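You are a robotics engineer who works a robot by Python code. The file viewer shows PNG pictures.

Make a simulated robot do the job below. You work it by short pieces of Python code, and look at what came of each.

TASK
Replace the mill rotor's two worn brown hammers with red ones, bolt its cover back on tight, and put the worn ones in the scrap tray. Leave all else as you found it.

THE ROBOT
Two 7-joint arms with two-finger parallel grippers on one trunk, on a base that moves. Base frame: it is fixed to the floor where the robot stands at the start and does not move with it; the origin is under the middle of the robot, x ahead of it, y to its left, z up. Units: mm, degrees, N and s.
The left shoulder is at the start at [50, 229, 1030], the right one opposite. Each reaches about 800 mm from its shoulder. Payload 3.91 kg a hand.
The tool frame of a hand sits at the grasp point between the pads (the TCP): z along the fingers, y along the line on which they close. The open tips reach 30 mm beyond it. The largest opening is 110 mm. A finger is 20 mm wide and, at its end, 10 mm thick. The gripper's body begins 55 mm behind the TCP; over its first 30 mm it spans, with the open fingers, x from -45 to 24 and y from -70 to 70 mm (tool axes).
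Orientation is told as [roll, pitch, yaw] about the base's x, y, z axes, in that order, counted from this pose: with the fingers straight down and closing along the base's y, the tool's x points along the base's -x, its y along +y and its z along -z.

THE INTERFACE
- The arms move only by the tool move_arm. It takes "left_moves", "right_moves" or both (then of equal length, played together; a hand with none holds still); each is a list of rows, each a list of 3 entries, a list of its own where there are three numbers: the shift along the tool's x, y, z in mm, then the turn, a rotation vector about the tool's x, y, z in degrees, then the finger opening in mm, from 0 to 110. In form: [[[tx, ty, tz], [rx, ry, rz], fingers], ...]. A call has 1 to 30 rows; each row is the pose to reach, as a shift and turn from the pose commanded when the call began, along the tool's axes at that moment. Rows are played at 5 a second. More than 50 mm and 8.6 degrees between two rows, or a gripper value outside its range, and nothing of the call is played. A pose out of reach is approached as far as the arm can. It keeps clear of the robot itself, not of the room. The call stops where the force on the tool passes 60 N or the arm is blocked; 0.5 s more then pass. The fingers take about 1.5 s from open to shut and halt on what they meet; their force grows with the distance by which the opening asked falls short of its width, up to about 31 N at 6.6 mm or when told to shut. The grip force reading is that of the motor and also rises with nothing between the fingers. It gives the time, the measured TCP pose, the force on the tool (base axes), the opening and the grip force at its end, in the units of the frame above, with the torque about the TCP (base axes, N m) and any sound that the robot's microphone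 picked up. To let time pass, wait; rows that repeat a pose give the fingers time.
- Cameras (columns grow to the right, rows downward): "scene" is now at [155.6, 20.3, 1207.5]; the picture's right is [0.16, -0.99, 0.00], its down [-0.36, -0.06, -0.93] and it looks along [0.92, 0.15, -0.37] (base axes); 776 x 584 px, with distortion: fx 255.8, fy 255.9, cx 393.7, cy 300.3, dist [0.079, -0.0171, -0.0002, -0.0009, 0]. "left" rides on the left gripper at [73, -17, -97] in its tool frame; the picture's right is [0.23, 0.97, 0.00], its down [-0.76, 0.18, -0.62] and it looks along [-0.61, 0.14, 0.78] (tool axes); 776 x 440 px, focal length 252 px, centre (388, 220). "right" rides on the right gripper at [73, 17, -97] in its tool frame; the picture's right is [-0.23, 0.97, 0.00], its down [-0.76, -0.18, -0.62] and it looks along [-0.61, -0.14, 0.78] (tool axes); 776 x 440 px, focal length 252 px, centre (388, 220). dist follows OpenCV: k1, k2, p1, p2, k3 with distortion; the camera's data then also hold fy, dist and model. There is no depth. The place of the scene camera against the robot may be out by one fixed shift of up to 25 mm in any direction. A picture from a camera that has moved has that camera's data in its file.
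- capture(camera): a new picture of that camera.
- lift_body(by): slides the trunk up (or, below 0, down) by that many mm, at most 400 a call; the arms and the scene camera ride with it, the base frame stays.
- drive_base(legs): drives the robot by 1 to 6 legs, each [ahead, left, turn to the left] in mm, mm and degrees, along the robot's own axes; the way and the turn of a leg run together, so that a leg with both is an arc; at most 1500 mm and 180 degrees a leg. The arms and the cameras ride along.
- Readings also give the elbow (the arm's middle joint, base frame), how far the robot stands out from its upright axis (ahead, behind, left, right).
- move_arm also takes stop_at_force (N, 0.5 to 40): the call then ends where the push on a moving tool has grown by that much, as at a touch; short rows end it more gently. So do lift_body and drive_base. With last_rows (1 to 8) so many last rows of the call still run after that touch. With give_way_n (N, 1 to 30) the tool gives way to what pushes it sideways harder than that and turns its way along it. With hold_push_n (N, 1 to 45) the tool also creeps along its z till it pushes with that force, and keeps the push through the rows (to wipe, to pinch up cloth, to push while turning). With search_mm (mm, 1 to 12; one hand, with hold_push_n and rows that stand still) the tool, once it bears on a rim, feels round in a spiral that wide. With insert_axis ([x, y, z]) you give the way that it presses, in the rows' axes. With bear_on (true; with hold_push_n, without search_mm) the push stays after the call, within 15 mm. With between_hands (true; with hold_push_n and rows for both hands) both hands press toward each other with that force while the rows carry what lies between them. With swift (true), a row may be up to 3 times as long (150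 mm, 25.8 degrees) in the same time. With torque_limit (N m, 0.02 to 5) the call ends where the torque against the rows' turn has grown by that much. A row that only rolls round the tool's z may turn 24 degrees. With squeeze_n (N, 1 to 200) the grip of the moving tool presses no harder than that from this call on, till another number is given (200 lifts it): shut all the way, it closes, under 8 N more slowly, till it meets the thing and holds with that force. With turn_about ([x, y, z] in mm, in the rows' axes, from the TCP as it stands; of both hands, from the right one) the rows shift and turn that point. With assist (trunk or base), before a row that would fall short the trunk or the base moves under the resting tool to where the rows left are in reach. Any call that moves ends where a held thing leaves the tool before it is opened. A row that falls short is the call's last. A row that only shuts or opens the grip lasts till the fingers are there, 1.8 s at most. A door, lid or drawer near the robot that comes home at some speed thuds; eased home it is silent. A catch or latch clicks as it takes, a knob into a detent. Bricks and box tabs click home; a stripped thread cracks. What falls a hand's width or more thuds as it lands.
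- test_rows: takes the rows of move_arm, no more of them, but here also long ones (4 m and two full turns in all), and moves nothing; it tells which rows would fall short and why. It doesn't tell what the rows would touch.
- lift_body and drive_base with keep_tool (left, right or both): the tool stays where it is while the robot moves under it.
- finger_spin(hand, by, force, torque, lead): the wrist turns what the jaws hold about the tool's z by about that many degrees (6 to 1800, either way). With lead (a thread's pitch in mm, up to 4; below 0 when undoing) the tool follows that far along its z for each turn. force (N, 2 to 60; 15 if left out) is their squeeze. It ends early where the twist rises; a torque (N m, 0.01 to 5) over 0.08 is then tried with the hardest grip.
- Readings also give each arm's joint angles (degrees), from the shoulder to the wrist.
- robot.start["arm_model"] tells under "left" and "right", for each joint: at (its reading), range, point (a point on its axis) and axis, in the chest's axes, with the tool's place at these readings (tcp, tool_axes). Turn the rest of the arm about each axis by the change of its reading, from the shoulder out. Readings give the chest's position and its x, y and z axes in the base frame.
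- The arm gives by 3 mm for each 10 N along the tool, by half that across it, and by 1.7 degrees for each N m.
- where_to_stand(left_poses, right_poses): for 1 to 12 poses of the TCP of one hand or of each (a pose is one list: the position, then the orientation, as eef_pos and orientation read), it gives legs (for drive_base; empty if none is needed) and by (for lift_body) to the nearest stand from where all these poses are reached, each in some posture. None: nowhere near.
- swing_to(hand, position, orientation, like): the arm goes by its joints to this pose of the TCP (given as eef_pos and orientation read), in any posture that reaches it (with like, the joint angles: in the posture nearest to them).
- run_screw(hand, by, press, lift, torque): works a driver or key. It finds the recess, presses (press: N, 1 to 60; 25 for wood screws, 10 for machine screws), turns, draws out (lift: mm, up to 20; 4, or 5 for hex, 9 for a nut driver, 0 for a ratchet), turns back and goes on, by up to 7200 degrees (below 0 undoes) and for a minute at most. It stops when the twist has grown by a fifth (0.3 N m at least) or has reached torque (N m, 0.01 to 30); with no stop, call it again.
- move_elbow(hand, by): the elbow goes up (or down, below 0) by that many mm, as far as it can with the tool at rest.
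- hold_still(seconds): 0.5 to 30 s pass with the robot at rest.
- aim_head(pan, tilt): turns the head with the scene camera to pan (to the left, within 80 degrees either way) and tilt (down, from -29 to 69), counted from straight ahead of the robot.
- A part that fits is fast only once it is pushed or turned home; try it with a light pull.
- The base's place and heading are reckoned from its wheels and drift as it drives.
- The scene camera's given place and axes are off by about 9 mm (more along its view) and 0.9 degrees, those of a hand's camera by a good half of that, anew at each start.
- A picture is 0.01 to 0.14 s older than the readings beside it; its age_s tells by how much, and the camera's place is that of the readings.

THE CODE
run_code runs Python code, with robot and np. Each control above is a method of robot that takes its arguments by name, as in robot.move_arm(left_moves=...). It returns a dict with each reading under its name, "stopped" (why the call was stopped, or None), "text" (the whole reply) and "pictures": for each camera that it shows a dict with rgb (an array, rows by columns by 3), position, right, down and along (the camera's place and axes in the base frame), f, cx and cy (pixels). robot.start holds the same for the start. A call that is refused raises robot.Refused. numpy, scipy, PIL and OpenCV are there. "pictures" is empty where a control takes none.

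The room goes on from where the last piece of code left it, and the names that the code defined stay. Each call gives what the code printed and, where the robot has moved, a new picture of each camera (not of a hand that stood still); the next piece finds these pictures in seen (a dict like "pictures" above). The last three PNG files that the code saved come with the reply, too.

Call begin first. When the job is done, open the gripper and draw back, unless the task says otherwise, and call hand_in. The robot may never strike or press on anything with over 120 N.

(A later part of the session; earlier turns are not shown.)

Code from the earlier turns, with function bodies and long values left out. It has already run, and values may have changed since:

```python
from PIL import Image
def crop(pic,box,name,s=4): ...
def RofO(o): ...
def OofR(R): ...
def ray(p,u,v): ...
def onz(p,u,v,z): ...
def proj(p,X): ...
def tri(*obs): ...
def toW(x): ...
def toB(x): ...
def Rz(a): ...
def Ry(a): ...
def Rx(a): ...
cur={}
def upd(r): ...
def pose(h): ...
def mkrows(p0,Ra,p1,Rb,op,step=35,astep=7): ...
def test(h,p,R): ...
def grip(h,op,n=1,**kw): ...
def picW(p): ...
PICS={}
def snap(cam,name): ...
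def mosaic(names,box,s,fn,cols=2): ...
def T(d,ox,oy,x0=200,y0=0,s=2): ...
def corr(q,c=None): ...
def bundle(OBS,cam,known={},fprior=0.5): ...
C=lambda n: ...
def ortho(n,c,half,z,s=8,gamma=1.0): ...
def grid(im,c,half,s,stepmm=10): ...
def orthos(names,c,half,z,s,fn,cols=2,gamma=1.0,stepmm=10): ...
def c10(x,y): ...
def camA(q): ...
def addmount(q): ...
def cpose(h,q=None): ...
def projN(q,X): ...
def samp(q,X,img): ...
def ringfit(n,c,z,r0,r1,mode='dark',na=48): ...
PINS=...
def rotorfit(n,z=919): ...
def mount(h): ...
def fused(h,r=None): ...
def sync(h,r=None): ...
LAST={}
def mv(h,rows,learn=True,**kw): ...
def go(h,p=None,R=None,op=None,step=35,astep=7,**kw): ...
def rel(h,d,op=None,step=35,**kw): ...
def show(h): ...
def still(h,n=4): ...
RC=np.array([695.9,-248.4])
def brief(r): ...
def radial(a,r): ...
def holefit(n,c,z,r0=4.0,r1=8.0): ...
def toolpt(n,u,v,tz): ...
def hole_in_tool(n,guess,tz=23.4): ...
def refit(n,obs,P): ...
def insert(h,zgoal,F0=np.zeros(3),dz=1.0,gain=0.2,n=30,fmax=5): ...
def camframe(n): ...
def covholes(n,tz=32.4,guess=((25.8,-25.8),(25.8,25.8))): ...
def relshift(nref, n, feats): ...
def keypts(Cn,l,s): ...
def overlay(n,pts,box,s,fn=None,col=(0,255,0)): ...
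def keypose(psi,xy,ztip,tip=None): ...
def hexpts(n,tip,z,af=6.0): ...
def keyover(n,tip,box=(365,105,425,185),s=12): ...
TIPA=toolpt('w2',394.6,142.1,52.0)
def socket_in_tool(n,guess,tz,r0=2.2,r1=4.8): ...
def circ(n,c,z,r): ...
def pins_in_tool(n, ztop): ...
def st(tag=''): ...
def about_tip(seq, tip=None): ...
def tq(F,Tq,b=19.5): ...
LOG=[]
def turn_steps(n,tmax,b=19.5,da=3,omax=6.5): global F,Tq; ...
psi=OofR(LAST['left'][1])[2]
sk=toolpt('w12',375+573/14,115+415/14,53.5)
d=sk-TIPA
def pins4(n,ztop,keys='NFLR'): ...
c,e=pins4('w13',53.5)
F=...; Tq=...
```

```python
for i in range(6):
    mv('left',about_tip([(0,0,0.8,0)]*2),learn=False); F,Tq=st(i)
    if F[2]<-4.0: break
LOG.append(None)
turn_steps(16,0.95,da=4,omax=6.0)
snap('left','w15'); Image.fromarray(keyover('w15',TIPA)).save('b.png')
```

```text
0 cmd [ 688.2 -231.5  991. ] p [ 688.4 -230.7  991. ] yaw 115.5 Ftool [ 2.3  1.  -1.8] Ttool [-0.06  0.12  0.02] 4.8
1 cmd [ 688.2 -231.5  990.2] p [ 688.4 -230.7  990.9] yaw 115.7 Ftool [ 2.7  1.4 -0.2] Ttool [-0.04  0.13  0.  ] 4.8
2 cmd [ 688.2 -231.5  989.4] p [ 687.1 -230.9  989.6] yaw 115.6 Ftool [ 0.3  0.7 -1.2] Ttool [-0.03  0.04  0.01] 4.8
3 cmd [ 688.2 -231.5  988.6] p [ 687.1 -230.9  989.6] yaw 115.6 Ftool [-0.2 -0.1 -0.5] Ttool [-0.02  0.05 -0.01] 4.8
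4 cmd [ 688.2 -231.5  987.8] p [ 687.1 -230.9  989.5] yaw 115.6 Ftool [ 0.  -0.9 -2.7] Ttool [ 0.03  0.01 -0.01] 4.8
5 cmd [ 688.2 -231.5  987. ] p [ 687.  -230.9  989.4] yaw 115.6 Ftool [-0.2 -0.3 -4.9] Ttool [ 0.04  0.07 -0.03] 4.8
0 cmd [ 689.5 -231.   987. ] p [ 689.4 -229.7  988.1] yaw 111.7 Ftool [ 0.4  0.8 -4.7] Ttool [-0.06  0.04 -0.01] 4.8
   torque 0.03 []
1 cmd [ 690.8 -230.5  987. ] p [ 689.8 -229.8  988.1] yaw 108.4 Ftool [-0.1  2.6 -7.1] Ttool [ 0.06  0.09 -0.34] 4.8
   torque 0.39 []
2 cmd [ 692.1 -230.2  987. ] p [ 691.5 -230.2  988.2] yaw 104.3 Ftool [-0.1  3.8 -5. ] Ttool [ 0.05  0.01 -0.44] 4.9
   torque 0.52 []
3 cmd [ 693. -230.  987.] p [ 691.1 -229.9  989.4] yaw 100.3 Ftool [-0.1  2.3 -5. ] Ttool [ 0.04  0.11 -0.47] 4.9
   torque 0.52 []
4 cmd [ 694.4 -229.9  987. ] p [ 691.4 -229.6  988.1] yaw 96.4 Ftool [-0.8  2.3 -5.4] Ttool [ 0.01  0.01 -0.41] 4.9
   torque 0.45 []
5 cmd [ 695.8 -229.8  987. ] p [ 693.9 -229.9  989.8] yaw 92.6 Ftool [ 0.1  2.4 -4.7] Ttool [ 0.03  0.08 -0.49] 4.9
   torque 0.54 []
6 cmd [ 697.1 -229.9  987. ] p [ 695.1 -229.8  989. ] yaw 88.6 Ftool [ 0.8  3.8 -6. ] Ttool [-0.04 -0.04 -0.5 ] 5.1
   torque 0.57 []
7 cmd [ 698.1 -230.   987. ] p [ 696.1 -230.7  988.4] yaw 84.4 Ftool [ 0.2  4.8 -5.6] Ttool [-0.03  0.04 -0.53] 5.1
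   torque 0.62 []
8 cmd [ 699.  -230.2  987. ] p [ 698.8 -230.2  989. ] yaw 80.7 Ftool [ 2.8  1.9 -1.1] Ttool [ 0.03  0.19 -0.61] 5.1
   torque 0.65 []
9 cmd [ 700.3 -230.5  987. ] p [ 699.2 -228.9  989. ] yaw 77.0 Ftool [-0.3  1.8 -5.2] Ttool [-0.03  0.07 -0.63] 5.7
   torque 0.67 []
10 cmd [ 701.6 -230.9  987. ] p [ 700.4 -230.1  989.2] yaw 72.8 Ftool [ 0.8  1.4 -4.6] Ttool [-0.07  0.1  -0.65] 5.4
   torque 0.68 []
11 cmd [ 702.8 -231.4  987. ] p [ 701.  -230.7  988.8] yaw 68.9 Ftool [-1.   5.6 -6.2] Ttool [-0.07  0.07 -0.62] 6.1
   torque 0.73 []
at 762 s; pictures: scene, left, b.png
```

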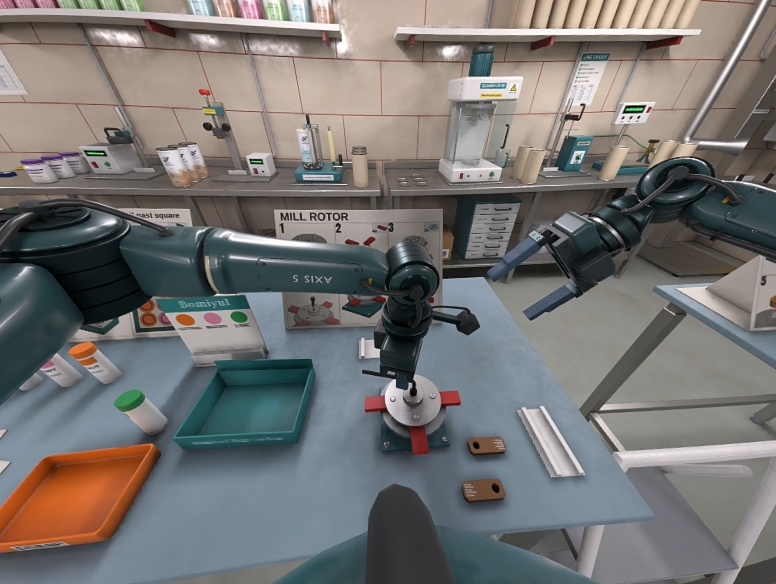

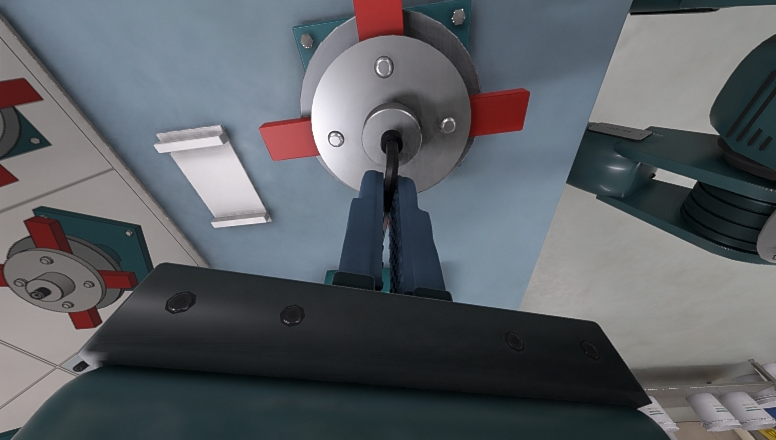

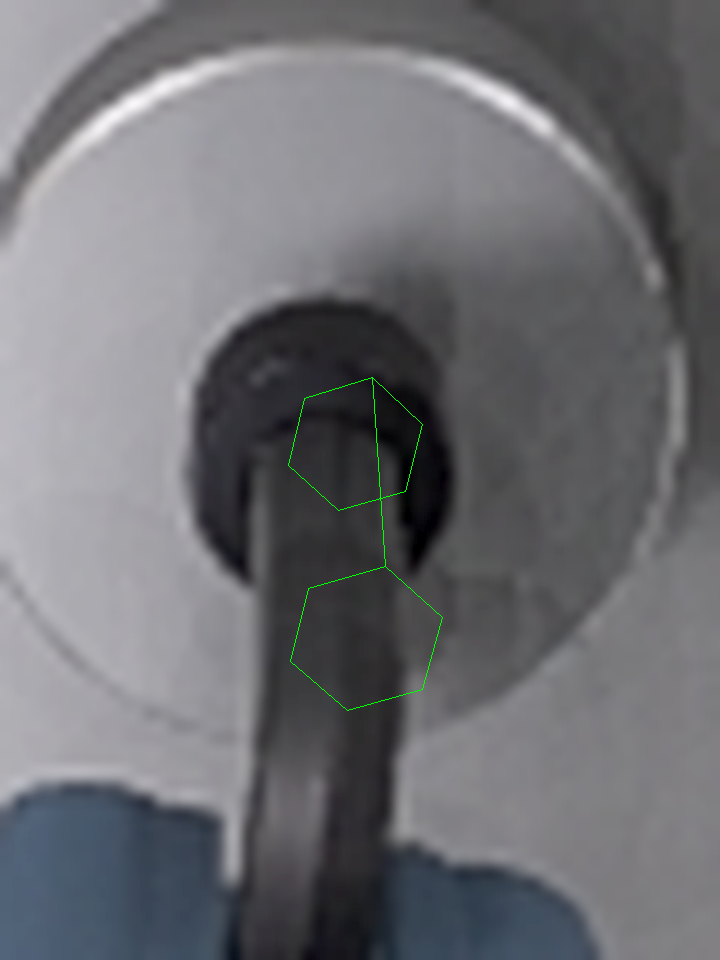

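```python
for i in range(7):
    mv('left',about_tip([(0,0,-0.2,-1),(0,0,-0.2,-2)]),learn=False); F,Tq=st('back'); print(round(tq(F,Tq),2))
    if abs(tq(F,Tq))<0.05: break
for i in range(3):
    if F[2]>-1.2 and np.abs(F[:2]).max()<1.5: break
    mv('left',about_tip([(F[0]*0.12,F[1]*0.12,F[2]*0.25,0)]*2),learn=False); F,Tq=st('relax')
rel('right',[0,-90,20])
snap('left','w16')
grip('left',11,3,learn=False); snap('left','w17'); st('open')
Image.fromarray(np.hstack([keyover('w16',TIPA),keyover('w17',TIPA)])).save('b.png')
```

```text
back cmd [ 702.2 -231.1  987.2] p [ 701.1 -230.6  988.7] yaw 70.4 Ftool [-0.3  3.6 -3.5] Ttool [-0.1  -0.08 -0.62] 5.1
0.69
back cmd [ 701.6 -230.9  987.4] p [ 700.9 -230.5  988.7] yaw 72.0 Ftool [ 0.9  0.3 -1.4] Ttool [ 0.03 -0.02 -0.26] 4.8
0.27
back cmd [ 700.9 -230.7  987.6] p [ 700.6 -230.4  988.7] yaw 73.4 Ftool [ 0.4 -0.5 -3.1] Ttool [ 0.03  0.06 -0.01] 4.7
-0.0
relax cmd [ 701.  -230.7  988.4] p [ 700.6 -230.4  988.7] yaw 73.4 Ftool [-0.  -0.5  0.6] Ttool [ 0.02 -0.03 -0.05] 4.7
!! off by [ 3.3 -2.3  2.1]
open cmd [ 701.  -230.7  988.4] p [ 700.6 -230.4  988.8] yaw 73.4 Ftool [ 0.2  0.1 -0.7] Ttool [ 0.03 -0.02  0.01] 10.9
at 769 s; pictures: scene, right, left, b.png
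```

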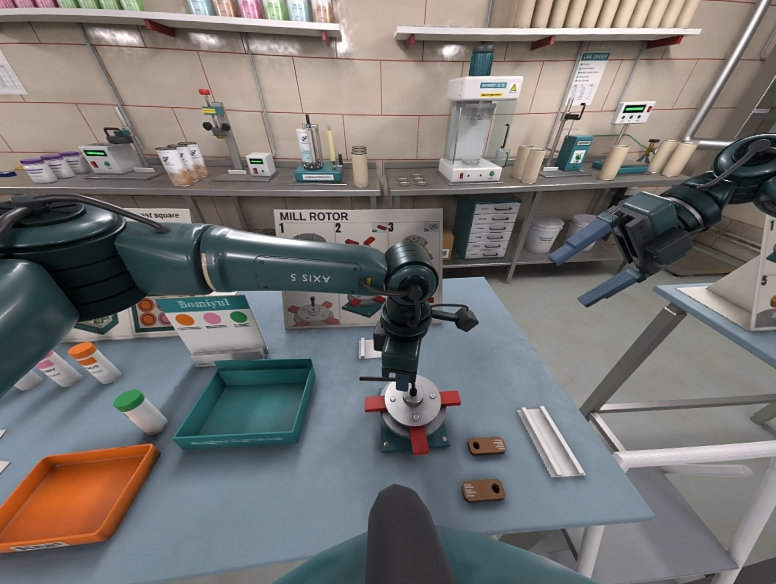

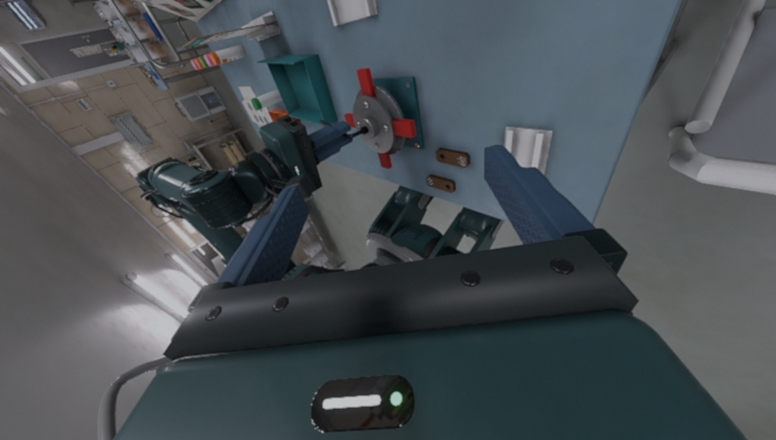

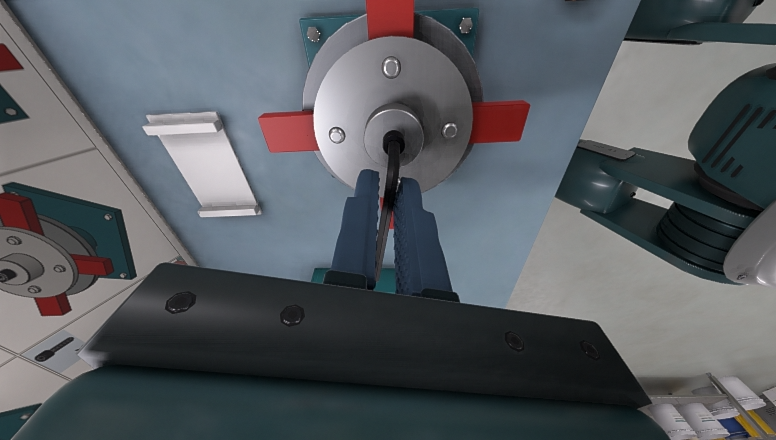

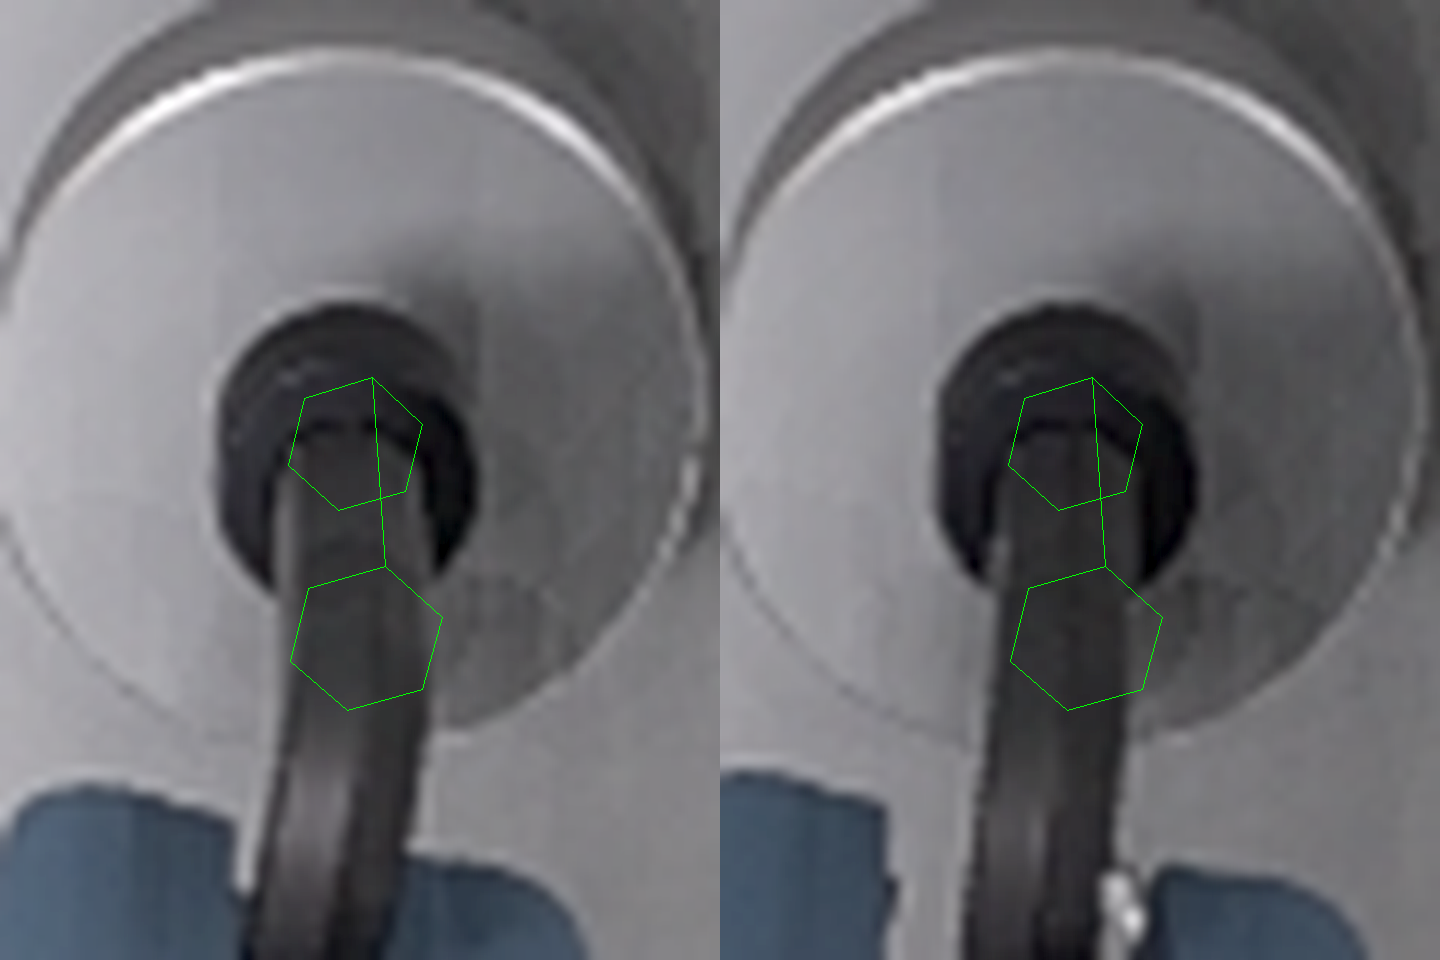

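```python
grip('left',20,2,learn=False)
r=mv('left',[[[-4.0*i,0,0.6*i],[0,0,0],20] for i in range(1,13)],stop_at_force=2.5); print(r['stopped']); st('out'); snap('left','w18'); s=snap('scene','s18')
crop(PICS['w18'],(330,20,470,260),'a.png',4); crop(s,(330,330,470,440),'b.png',8)
```

```text
stopped in row 12 (left hand): the force on the tool changed by as much as was asked; the commanded pose now lies on the row's line, as far along as the tool got
out cmd [ 713.2 -186.6  981. ] p [ 713.4 -186.8  980.9] yaw 73.4 Ftool [-1.2  0.2 -0.4] Ttool [-0.01 -0.01 -0.03] 19.9
at 777 s; pictures: scene, left, a.png, b.png
```

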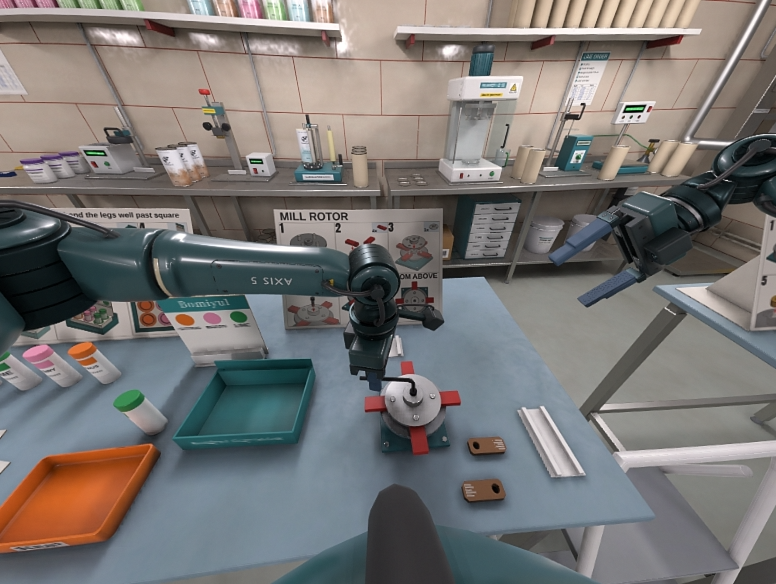

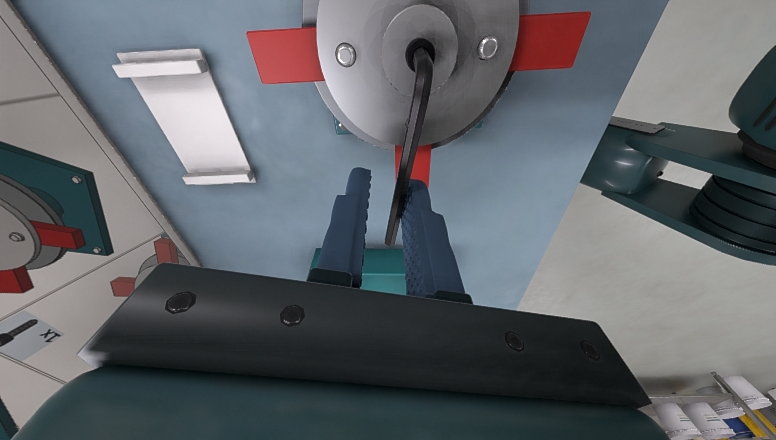

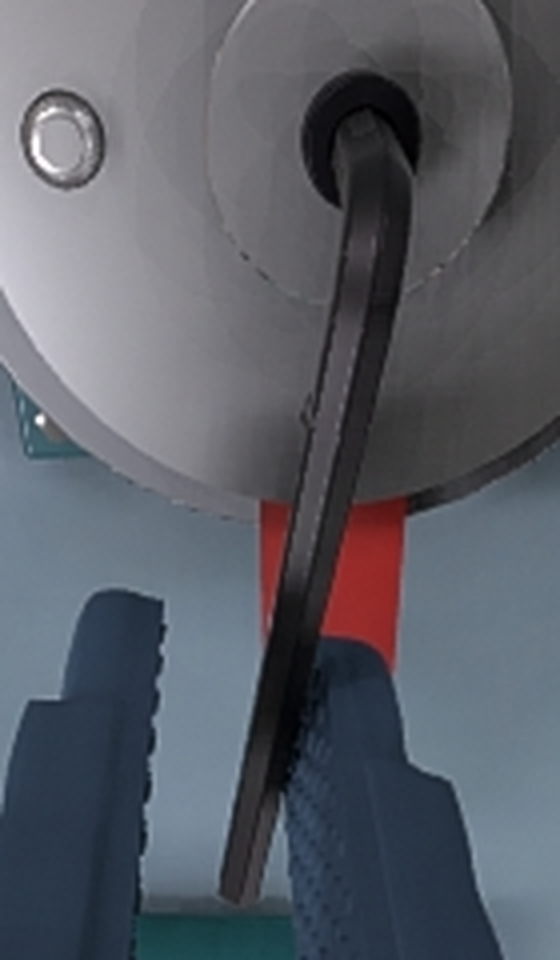

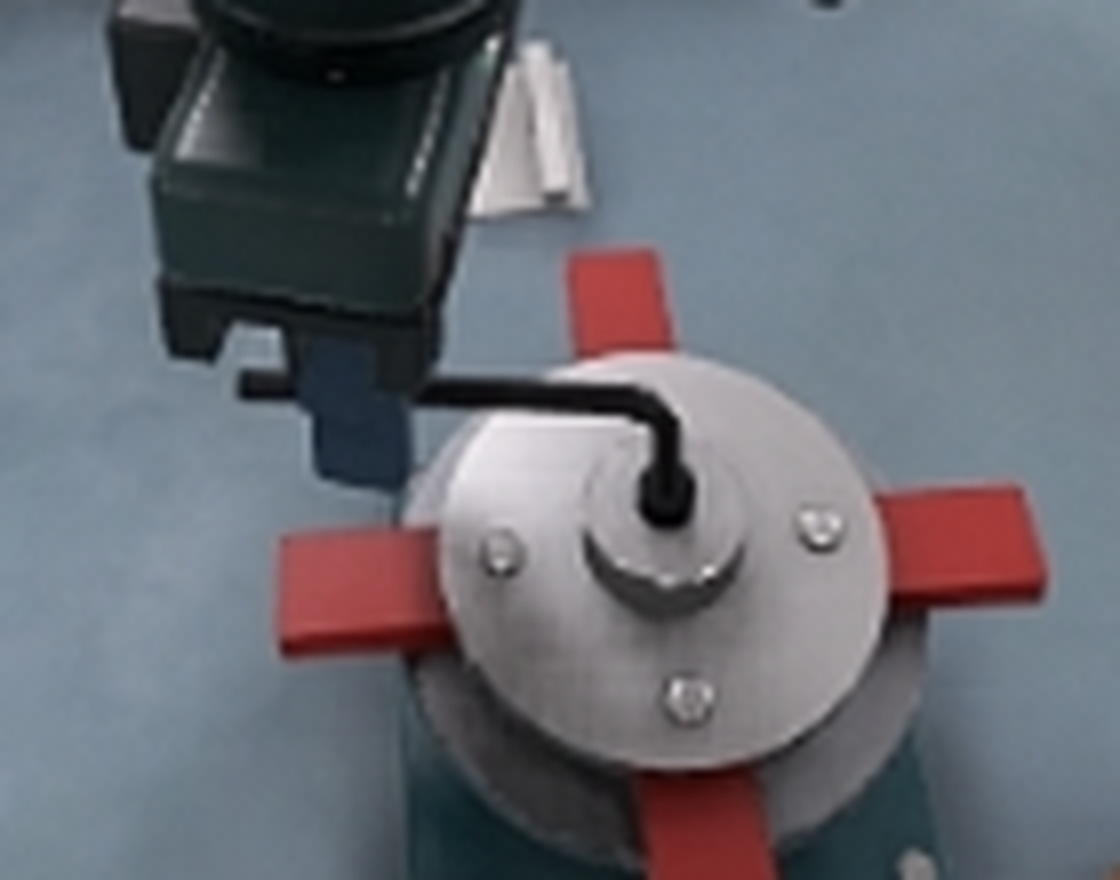

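```python
e=toolpt('w18',390,245,15.5); m_=toolpt('w18',330+322/4,20+450/4,13.5); k_=toolpt('w18',330+378/4,20+250/4,12.5); b_=toolpt('w18',330+361/4,20+145/4,39.3)
print(e.round(1),m_.round(1),k_.round(1),b_.round(1))
ang=np.degrees(np.arctan2(k_[1]-e[1],k_[0]-e[0])); y0=np.interp(0,[e[0],m_[0]],[e[1],m_[1]])-0.6; print(ang,y0)
mv('left',[[[0,y0,0],[0,0,ang],20]]*3,learn=False)
grip('left',0,3,learn=False); F,Tq=st('closed'); snap('left','w19'); crop(PICS['w19'],(330,20,470,260),'a.png',4)
print(toolpt('w19',330+361/4,20+145/4,39.3))
```

```text
[-30.    9.   15.5] [38.9  1.9 13.5] [58.5  1.7 12.5] [64.1  1.1 39.3]
-4.743749640482055 5.335331547935921
closed cmd [ 708.1 -185.1  981. ] p [ 707.8 -186.2  980.8] yaw 78.2 Ftool [ 2.1  1.5 -0.3] Ttool [-0.01 -0.04  0.  ] 4.8
[64.07502004  1.12393308 39.3       ]
at 781 s; pictures: scene, left, a.png
```

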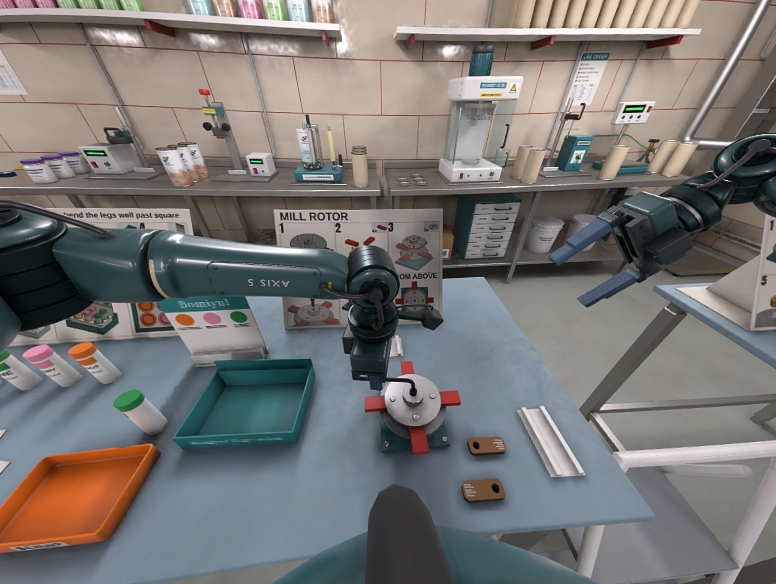

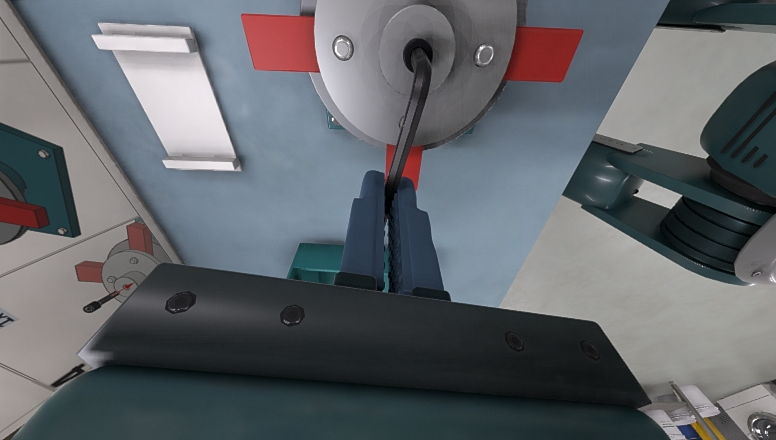

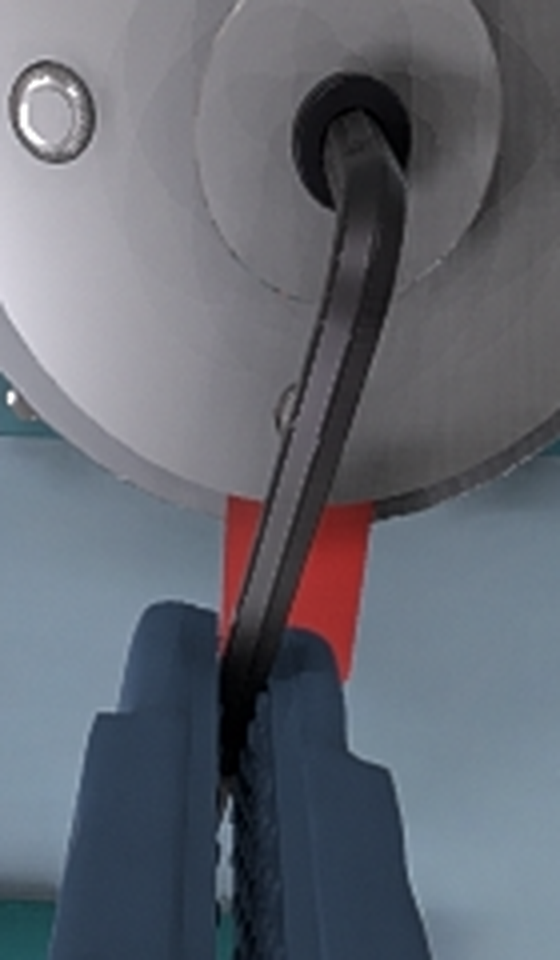

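```python
def lever(n,tmax,b=64.2,da=3):
    global F,Tq
    tip=np.array([b,0.0,42.]); best=0
    for i in range(n):
        dx=np.clip(F[0]*0.1,-0.5,0.5) if abs(F[0])>3 else 0
        dz=np.clip((F[2]+1)*0.15,-0.4,0.4) if abs(F[2]+1)>2.5 else 0
        r=mv('left',about_tip([(dx/2,0,dz/2,da/2),(dx,0,dz,da)],tip),learn=False); F,Tq=st(i); t_=-(Tq[2]-b*F[1]/1000); LOG.append((OofR(LAST['left'][1])[2],t_))
        print('   torque %.2f'%t_,[l for l in r['text'].split('\n') if 'sound' in l or 'heard' in l or 'stop' in l]); best=max(best,t_)
        if t_>tmax or cur['left_opening']>7 or r['stopped'] or t_<best-0.25: break
LOG.append(None); lever(12,1.3)
snap('left','w20'); crop(PICS['w20'],(330,20,470,260),'a.png',4)
```

```text
0 cmd [ 711.4 -185.9  981. ] p [ 710.5 -187.3  982.6] yaw 76.0 Ftool [ 2.8  6.1 -2.8] Ttool [-0.12 -0.23 -0.34] 4.8
   torque 0.73 []
1 cmd [ 714.6 -186.8  981. ] p [ 712.2 -187.3  983.3] yaw 73.0 Ftool [ 1.2  5.7 -5.3] Ttool [-0.15 -0.28 -0.34] 4.8
   torque 0.71 []
2 cmd [ 717.8 -187.9  981.4] p [ 716.3 -188.2  983.6] yaw 69.9 Ftool [ 3.7  5.4 -3.4] Ttool [-0.13 -0.19 -0.29] 4.8
   torque 0.64 []
3 cmd [ 720.7 -189.5  981.4] p [ 719.5 -189.9  983.4] yaw 66.6 Ftool [ 2.8  6.9 -4. ] Ttool [-0.16 -0.19 -0.28] 4.8
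   torque 0.72 []
4 cmd [ 723.8 -191.   981.8] p [ 722.2 -192.4  983.8] yaw 64.0 Ftool [ 3.7  6.  -4.4] Ttool [-0.11 -0.22 -0.32] 4.8
   torque 0.70 []
5 cmd [ 726.6 -192.9  982.2] p [ 725.  -193.8  985.6] yaw 61.0 Ftool [ 1.3  7.3 -6.7] Ttool [-0.14 -0.23 -0.27] 4.8
   torque 0.74 []
6 cmd [ 729.4 -194.6  982.6] p [ 727.9 -194.9  985.7] yaw 57.8 Ftool [ 1.1  6.6 -7.4] Ttool [-0.16 -0.2  -0.29] 4.8
   torque 0.71 []
7 cmd [ 732.2 -196.5  983. ] p [ 730.8 -198.1  985.3] yaw 54.9 Ftool [ 4.   6.7 -6.8] Ttool [-0.18 -0.19 -0.35] 4.8
   torque 0.78 []
8 cmd [ 734.7 -198.9  983.5] p [ 732.3 -199.8  985.4] yaw 51.8 Ftool [ 1.1  8.9 -7.5] Ttool [-0.12 -0.12 -0.29] 4.8
   torque 0.86 []
9 cmd [ 737.2 -201.1  983.9] p [ 736.4 -202.   987. ] yaw 48.9 Ftool [ 3.   8.3 -6.1] Ttool [-0.11 -0.04 -0.33] 4.9
   torque 0.86 []
10 cmd [ 739.7 -203.4  984.3] p [ 739.  -204.   986.8] yaw 46.0 Ftool [ 3.3  8.4 -2.4] Ttool [-0.13  0.1  -0.38] 4.9
   torque 0.92 []
11 cmd [ 741.8 -206.   984.3] p [ 739.4 -206.5  985.7] yaw 43.1 Ftool [ 4.8  9.7 -5.1] Ttool [-0.13 -0.09 -0.38] 4.9
   torque 1.00 []
at 798 s; pictures: scene, left, a.png
```

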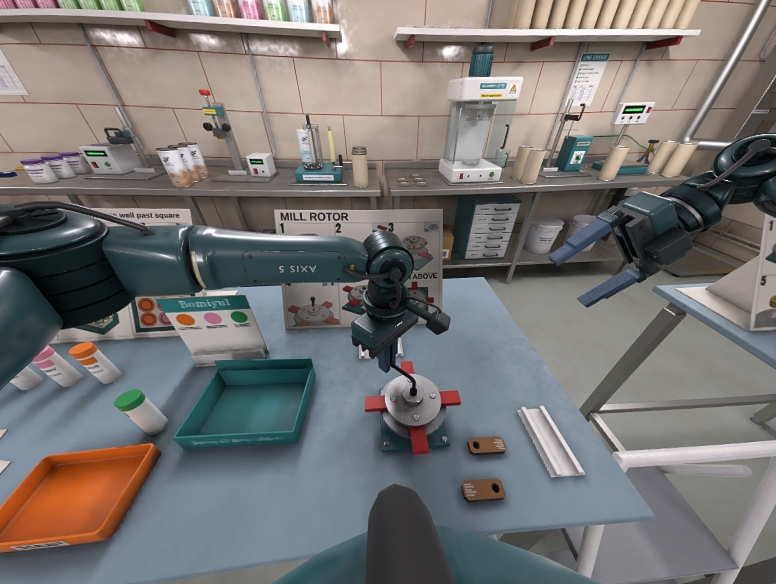

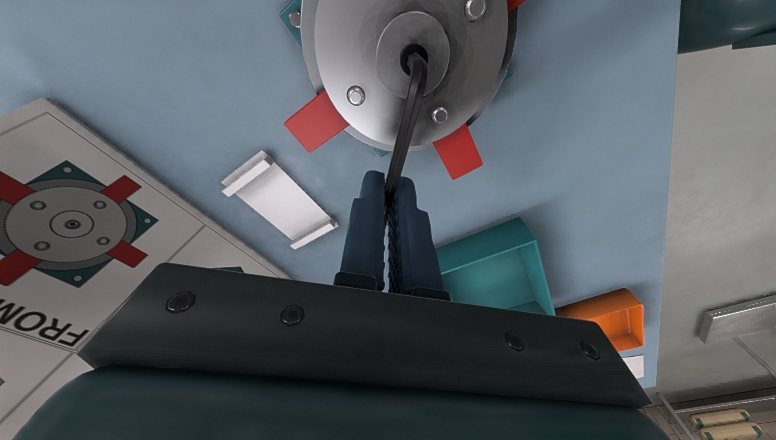

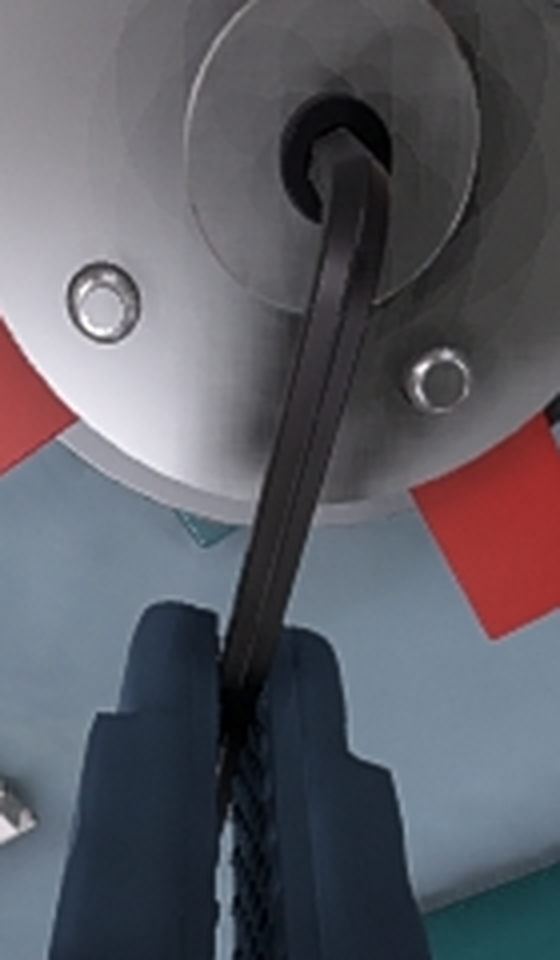

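```python
lever(20,1.33,b=63.5)
snap('left','w21'); crop(PICS['w21'],(330,20,470,260),'a.png',4)
```

```text
0 cmd [ 743.6 -208.9  984.7] p [ 742.2 -207.1  986.8] yaw 40.4 Ftool [ 4.2  7.4 -1.1] Ttool [-0.12  0.15 -0.38] 4.9
   torque 0.85 []
1 cmd [ 745.3 -211.8  984.7] p [ 743.6 -210.8  986.4] yaw 37.1 Ftool [ 2.3  9.2 -2.9] Ttool [-0.12  0.17 -0.36] 4.9
   torque 0.95 []
2 cmd [ 747.2 -214.5  984.7] p [ 744.9 -213.5  985.5] yaw 34.5 Ftool [ 2.8 12.9 -7.7] Ttool [-0.23 -0.03 -0.54] 5.2
   torque 1.36 []
at 803 s; pictures: scene, left, a.png
```

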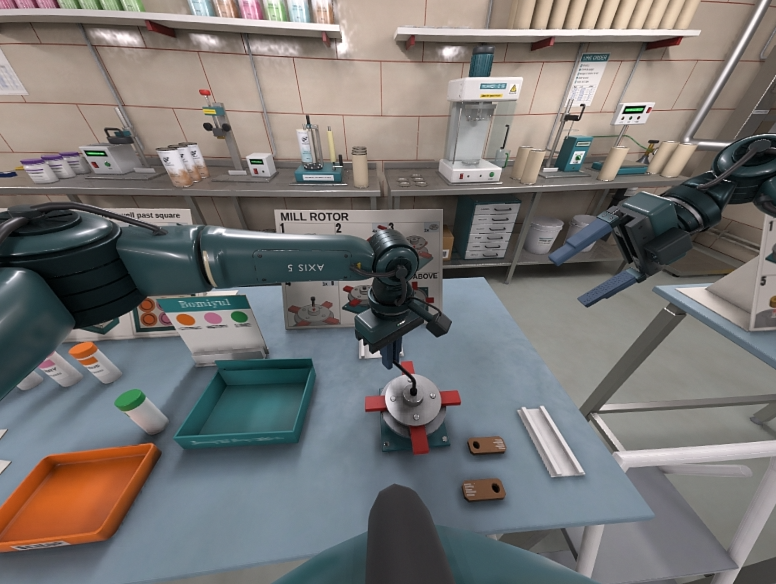

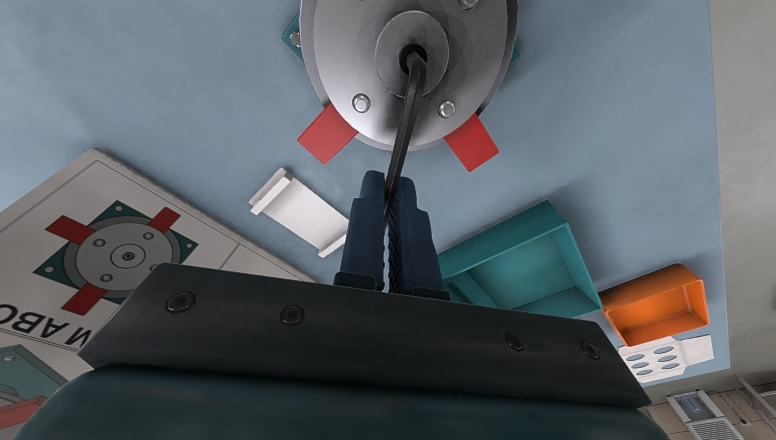

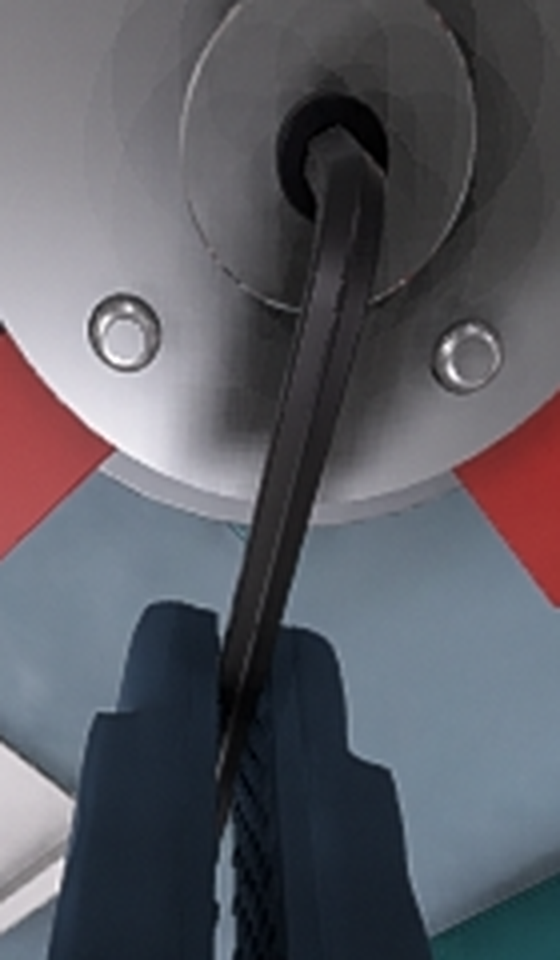

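```python
lever(2,1.6,b=63.5,da=1.2)
snap('left','w22'); mosaic(['w21','w22'],(330,20,470,260),4,'a.png')
```

```text
0 cmd [ 747.9 -215.6  985.1] p [ 744.8 -213.6  985.5] yaw 33.6 Ftool [ 1.1 12.8 -4.3] Ttool [-0.21 -0.02 -0.65] 5.7
   torque 1.46 []
1 cmd [ 748.6 -216.7  985.5] p [ 745.  -213.9  985.5] yaw 32.3 Ftool [ 2.2 15.5 -3.9] Ttool [-0.2   0.12 -0.59] 6.0
   torque 1.57 []
at 805 s; pictures: scene, a.png
```

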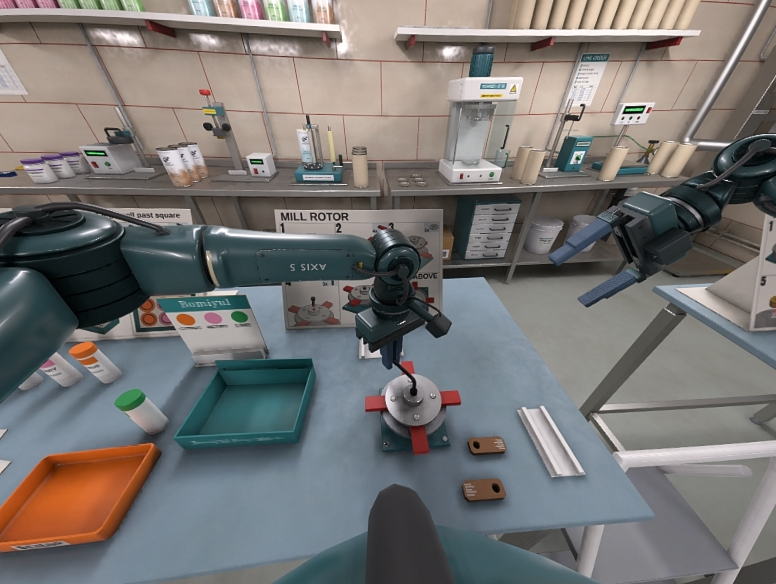

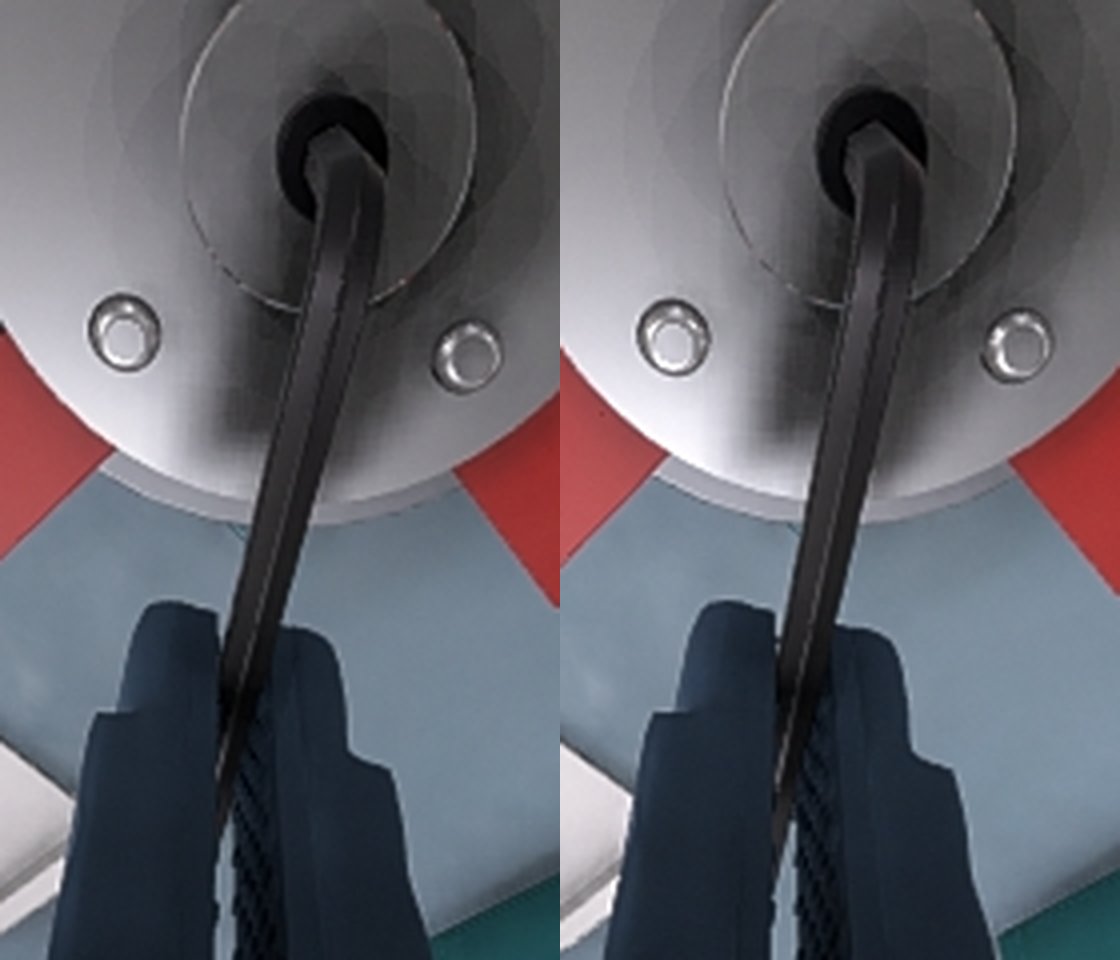

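```python
tip=np.array([63.5,0,42.])
for i in range(12):
    mv('left',about_tip([(0,0,0,-0.6),(0,0,0,-1.2)],tip),learn=False); F,Tq=st('back'); t_=-(Tq[2]-63.5*F[1]/1000); print(round(t_,2))
    if t_<0.08: break
for i in range(3):
    if np.abs(F).max()<1.3: break
    mv('left',about_tip([(F[0]*0.12,F[1]*0.12,F[2]*0.2,0)]*2,tip),learn=False); F,Tq=st('relax')
snap('left','w23')
for i in range(6):
    mv('left',about_tip([(0,0,-0.75,0),(0,0,-1.5,0)],tip),learn=False); F,Tq=st('up')
    if np.linalg.norm(F)>7: break
snap('left','w24'); mosaic(['w23','w24'],(330,20,470,260),4,'a.png')
```

```text
back cmd [ 747.9 -215.6  985.5] p [ 745.  -213.7  985.5] yaw 33.4 Ftool [ 3.2 13.6 -2.2] Ttool [-0.23  0.03 -0.6 ] 5.5
1.46
back cmd [ 747.2 -214.5  985.5] p [ 745.  -213.6  985.5] yaw 34.4 Ftool [3.  9.9 0.3] Ttool [-0.19  0.   -0.47] 4.9
1.1
back cmd [ 746.4 -213.4  985.5] p [ 744.8 -213.2  985.5] yaw 35.1 Ftool [ 2.3  5.3 -1.1] Ttool [-0.07  0.03 -0.33] 4.8
0.67
back cmd [ 745.7 -212.3  985.5] p [ 744.6 -213.2  985.6] yaw 35.9 Ftool [ 2.1  4.5 -0.5] Ttool [-0.08  0.14 -0.1 ] 5.0
0.38
back cmd [ 744.9 -211.2  985.5] p [ 745.1 -211.1  986.6] yaw 36.8 Ftool [-0.5  5.4 -1.7] Ttool [-0.08  0.06  0.1 ] 5.0
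0.24
back cmd [ 744.1 -210.2  985.5] p [ 743.4 -211.1  984.7] yaw 37.8 Ftool [ 1.9  2.6 -1.6] Ttool [-0.1   0.16  0.14] 5.0
0.03
relax cmd [ 743.7 -210.1  985.8] p [ 743.1 -211.   984.9] yaw 37.9 Ftool [-0.5  0.3 -0.4] Ttool [-0.08  0.05  0.05] 5.0
up cmd [ 743.7 -210.1  987.3] p [ 743.2 -211.4  985.1] yaw 37.7 Ftool [0.2 3.9 0.6] Ttool [-0.05 -0.04  0.13] 5.0
up cmd [ 743.7 -210.1  988.8] p [ 743.4 -210.4  987.7] yaw 38.1 Ftool [2.1 1.2 5. ] Ttool [-0.05 -0.16  0.03] 5.0
up cmd [ 743.7 -210.   990.3] p [ 742.4 -210.6  988.9] yaw 38.1 Ftool [2.6 0.4 5.9] Ttool [-0.04 -0.15  0.03] 5.0
up cmd [ 743.7 -210.   991.8] p [ 743.  -211.   990.2] yaw 38.2 Ftool [ 4.3 -0.1  8. ] Ttool [-0.04 -0.17 -0.11] 5.0
at 820 s; pictures: scene, left, a.png
```

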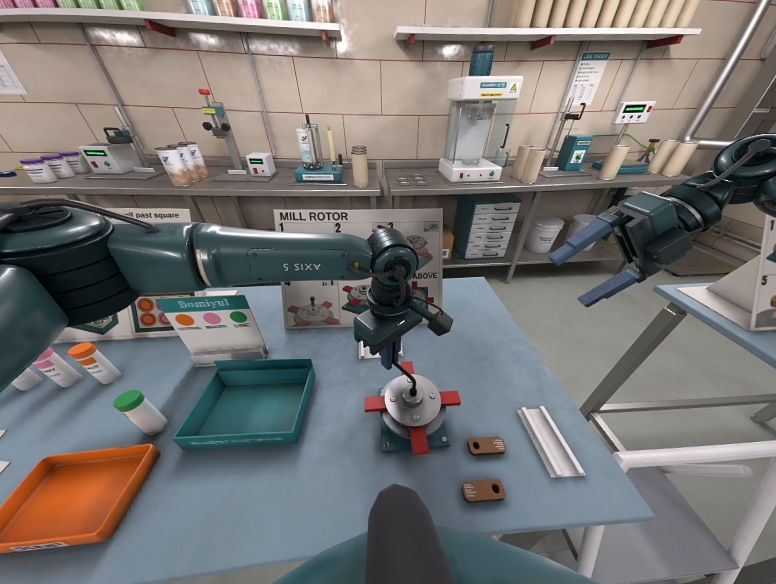

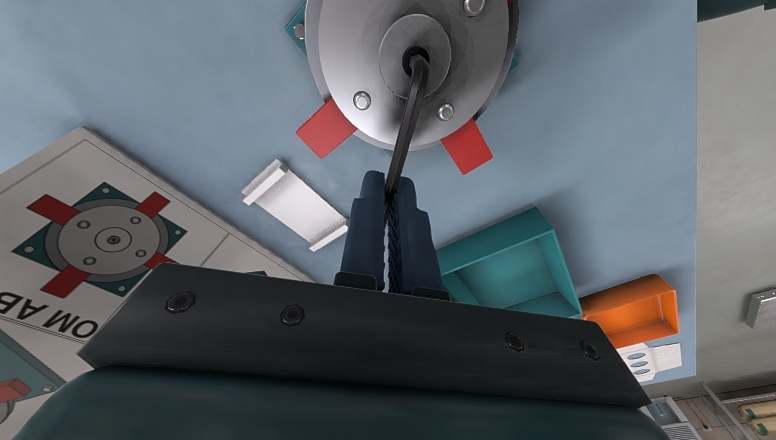

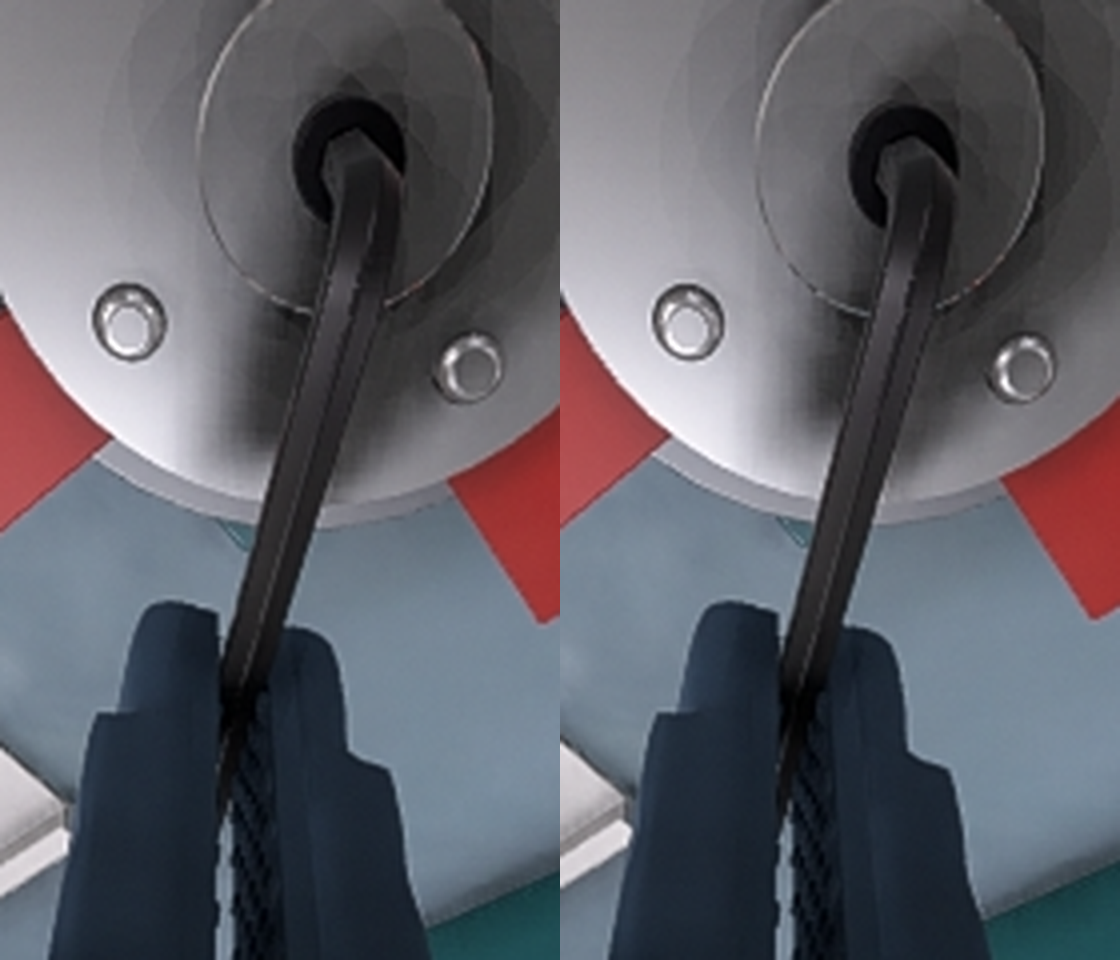

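```python
mv('left',about_tip([(0,0,1.5*i,0) for i in range(1,5)],tip),learn=False); F,Tq=st('down')
grip('left',22,3,learn=False); st('open'); snap('left','w25'); s=snap('scene','s25')
crop(PICS['w25'],(330,20,470,260),'a.png',4)
```

```text
down cmd [ 743.7 -210.1  985.8] p [ 745.5 -211.4  987.3] yaw 37.9 Ftool [ 1.9  1.2 -2.8] Ttool [-0.02  0.29  0.03] 5.0
open cmd [ 743.7 -210.1  985.8] p [ 744.8 -210.6  987. ] yaw 37.9 Ftool [-0.7 -0.1 -1.2] Ttool [0. 0. 0.] 22.3
at 823 s; pictures: scene, left, a.png
```

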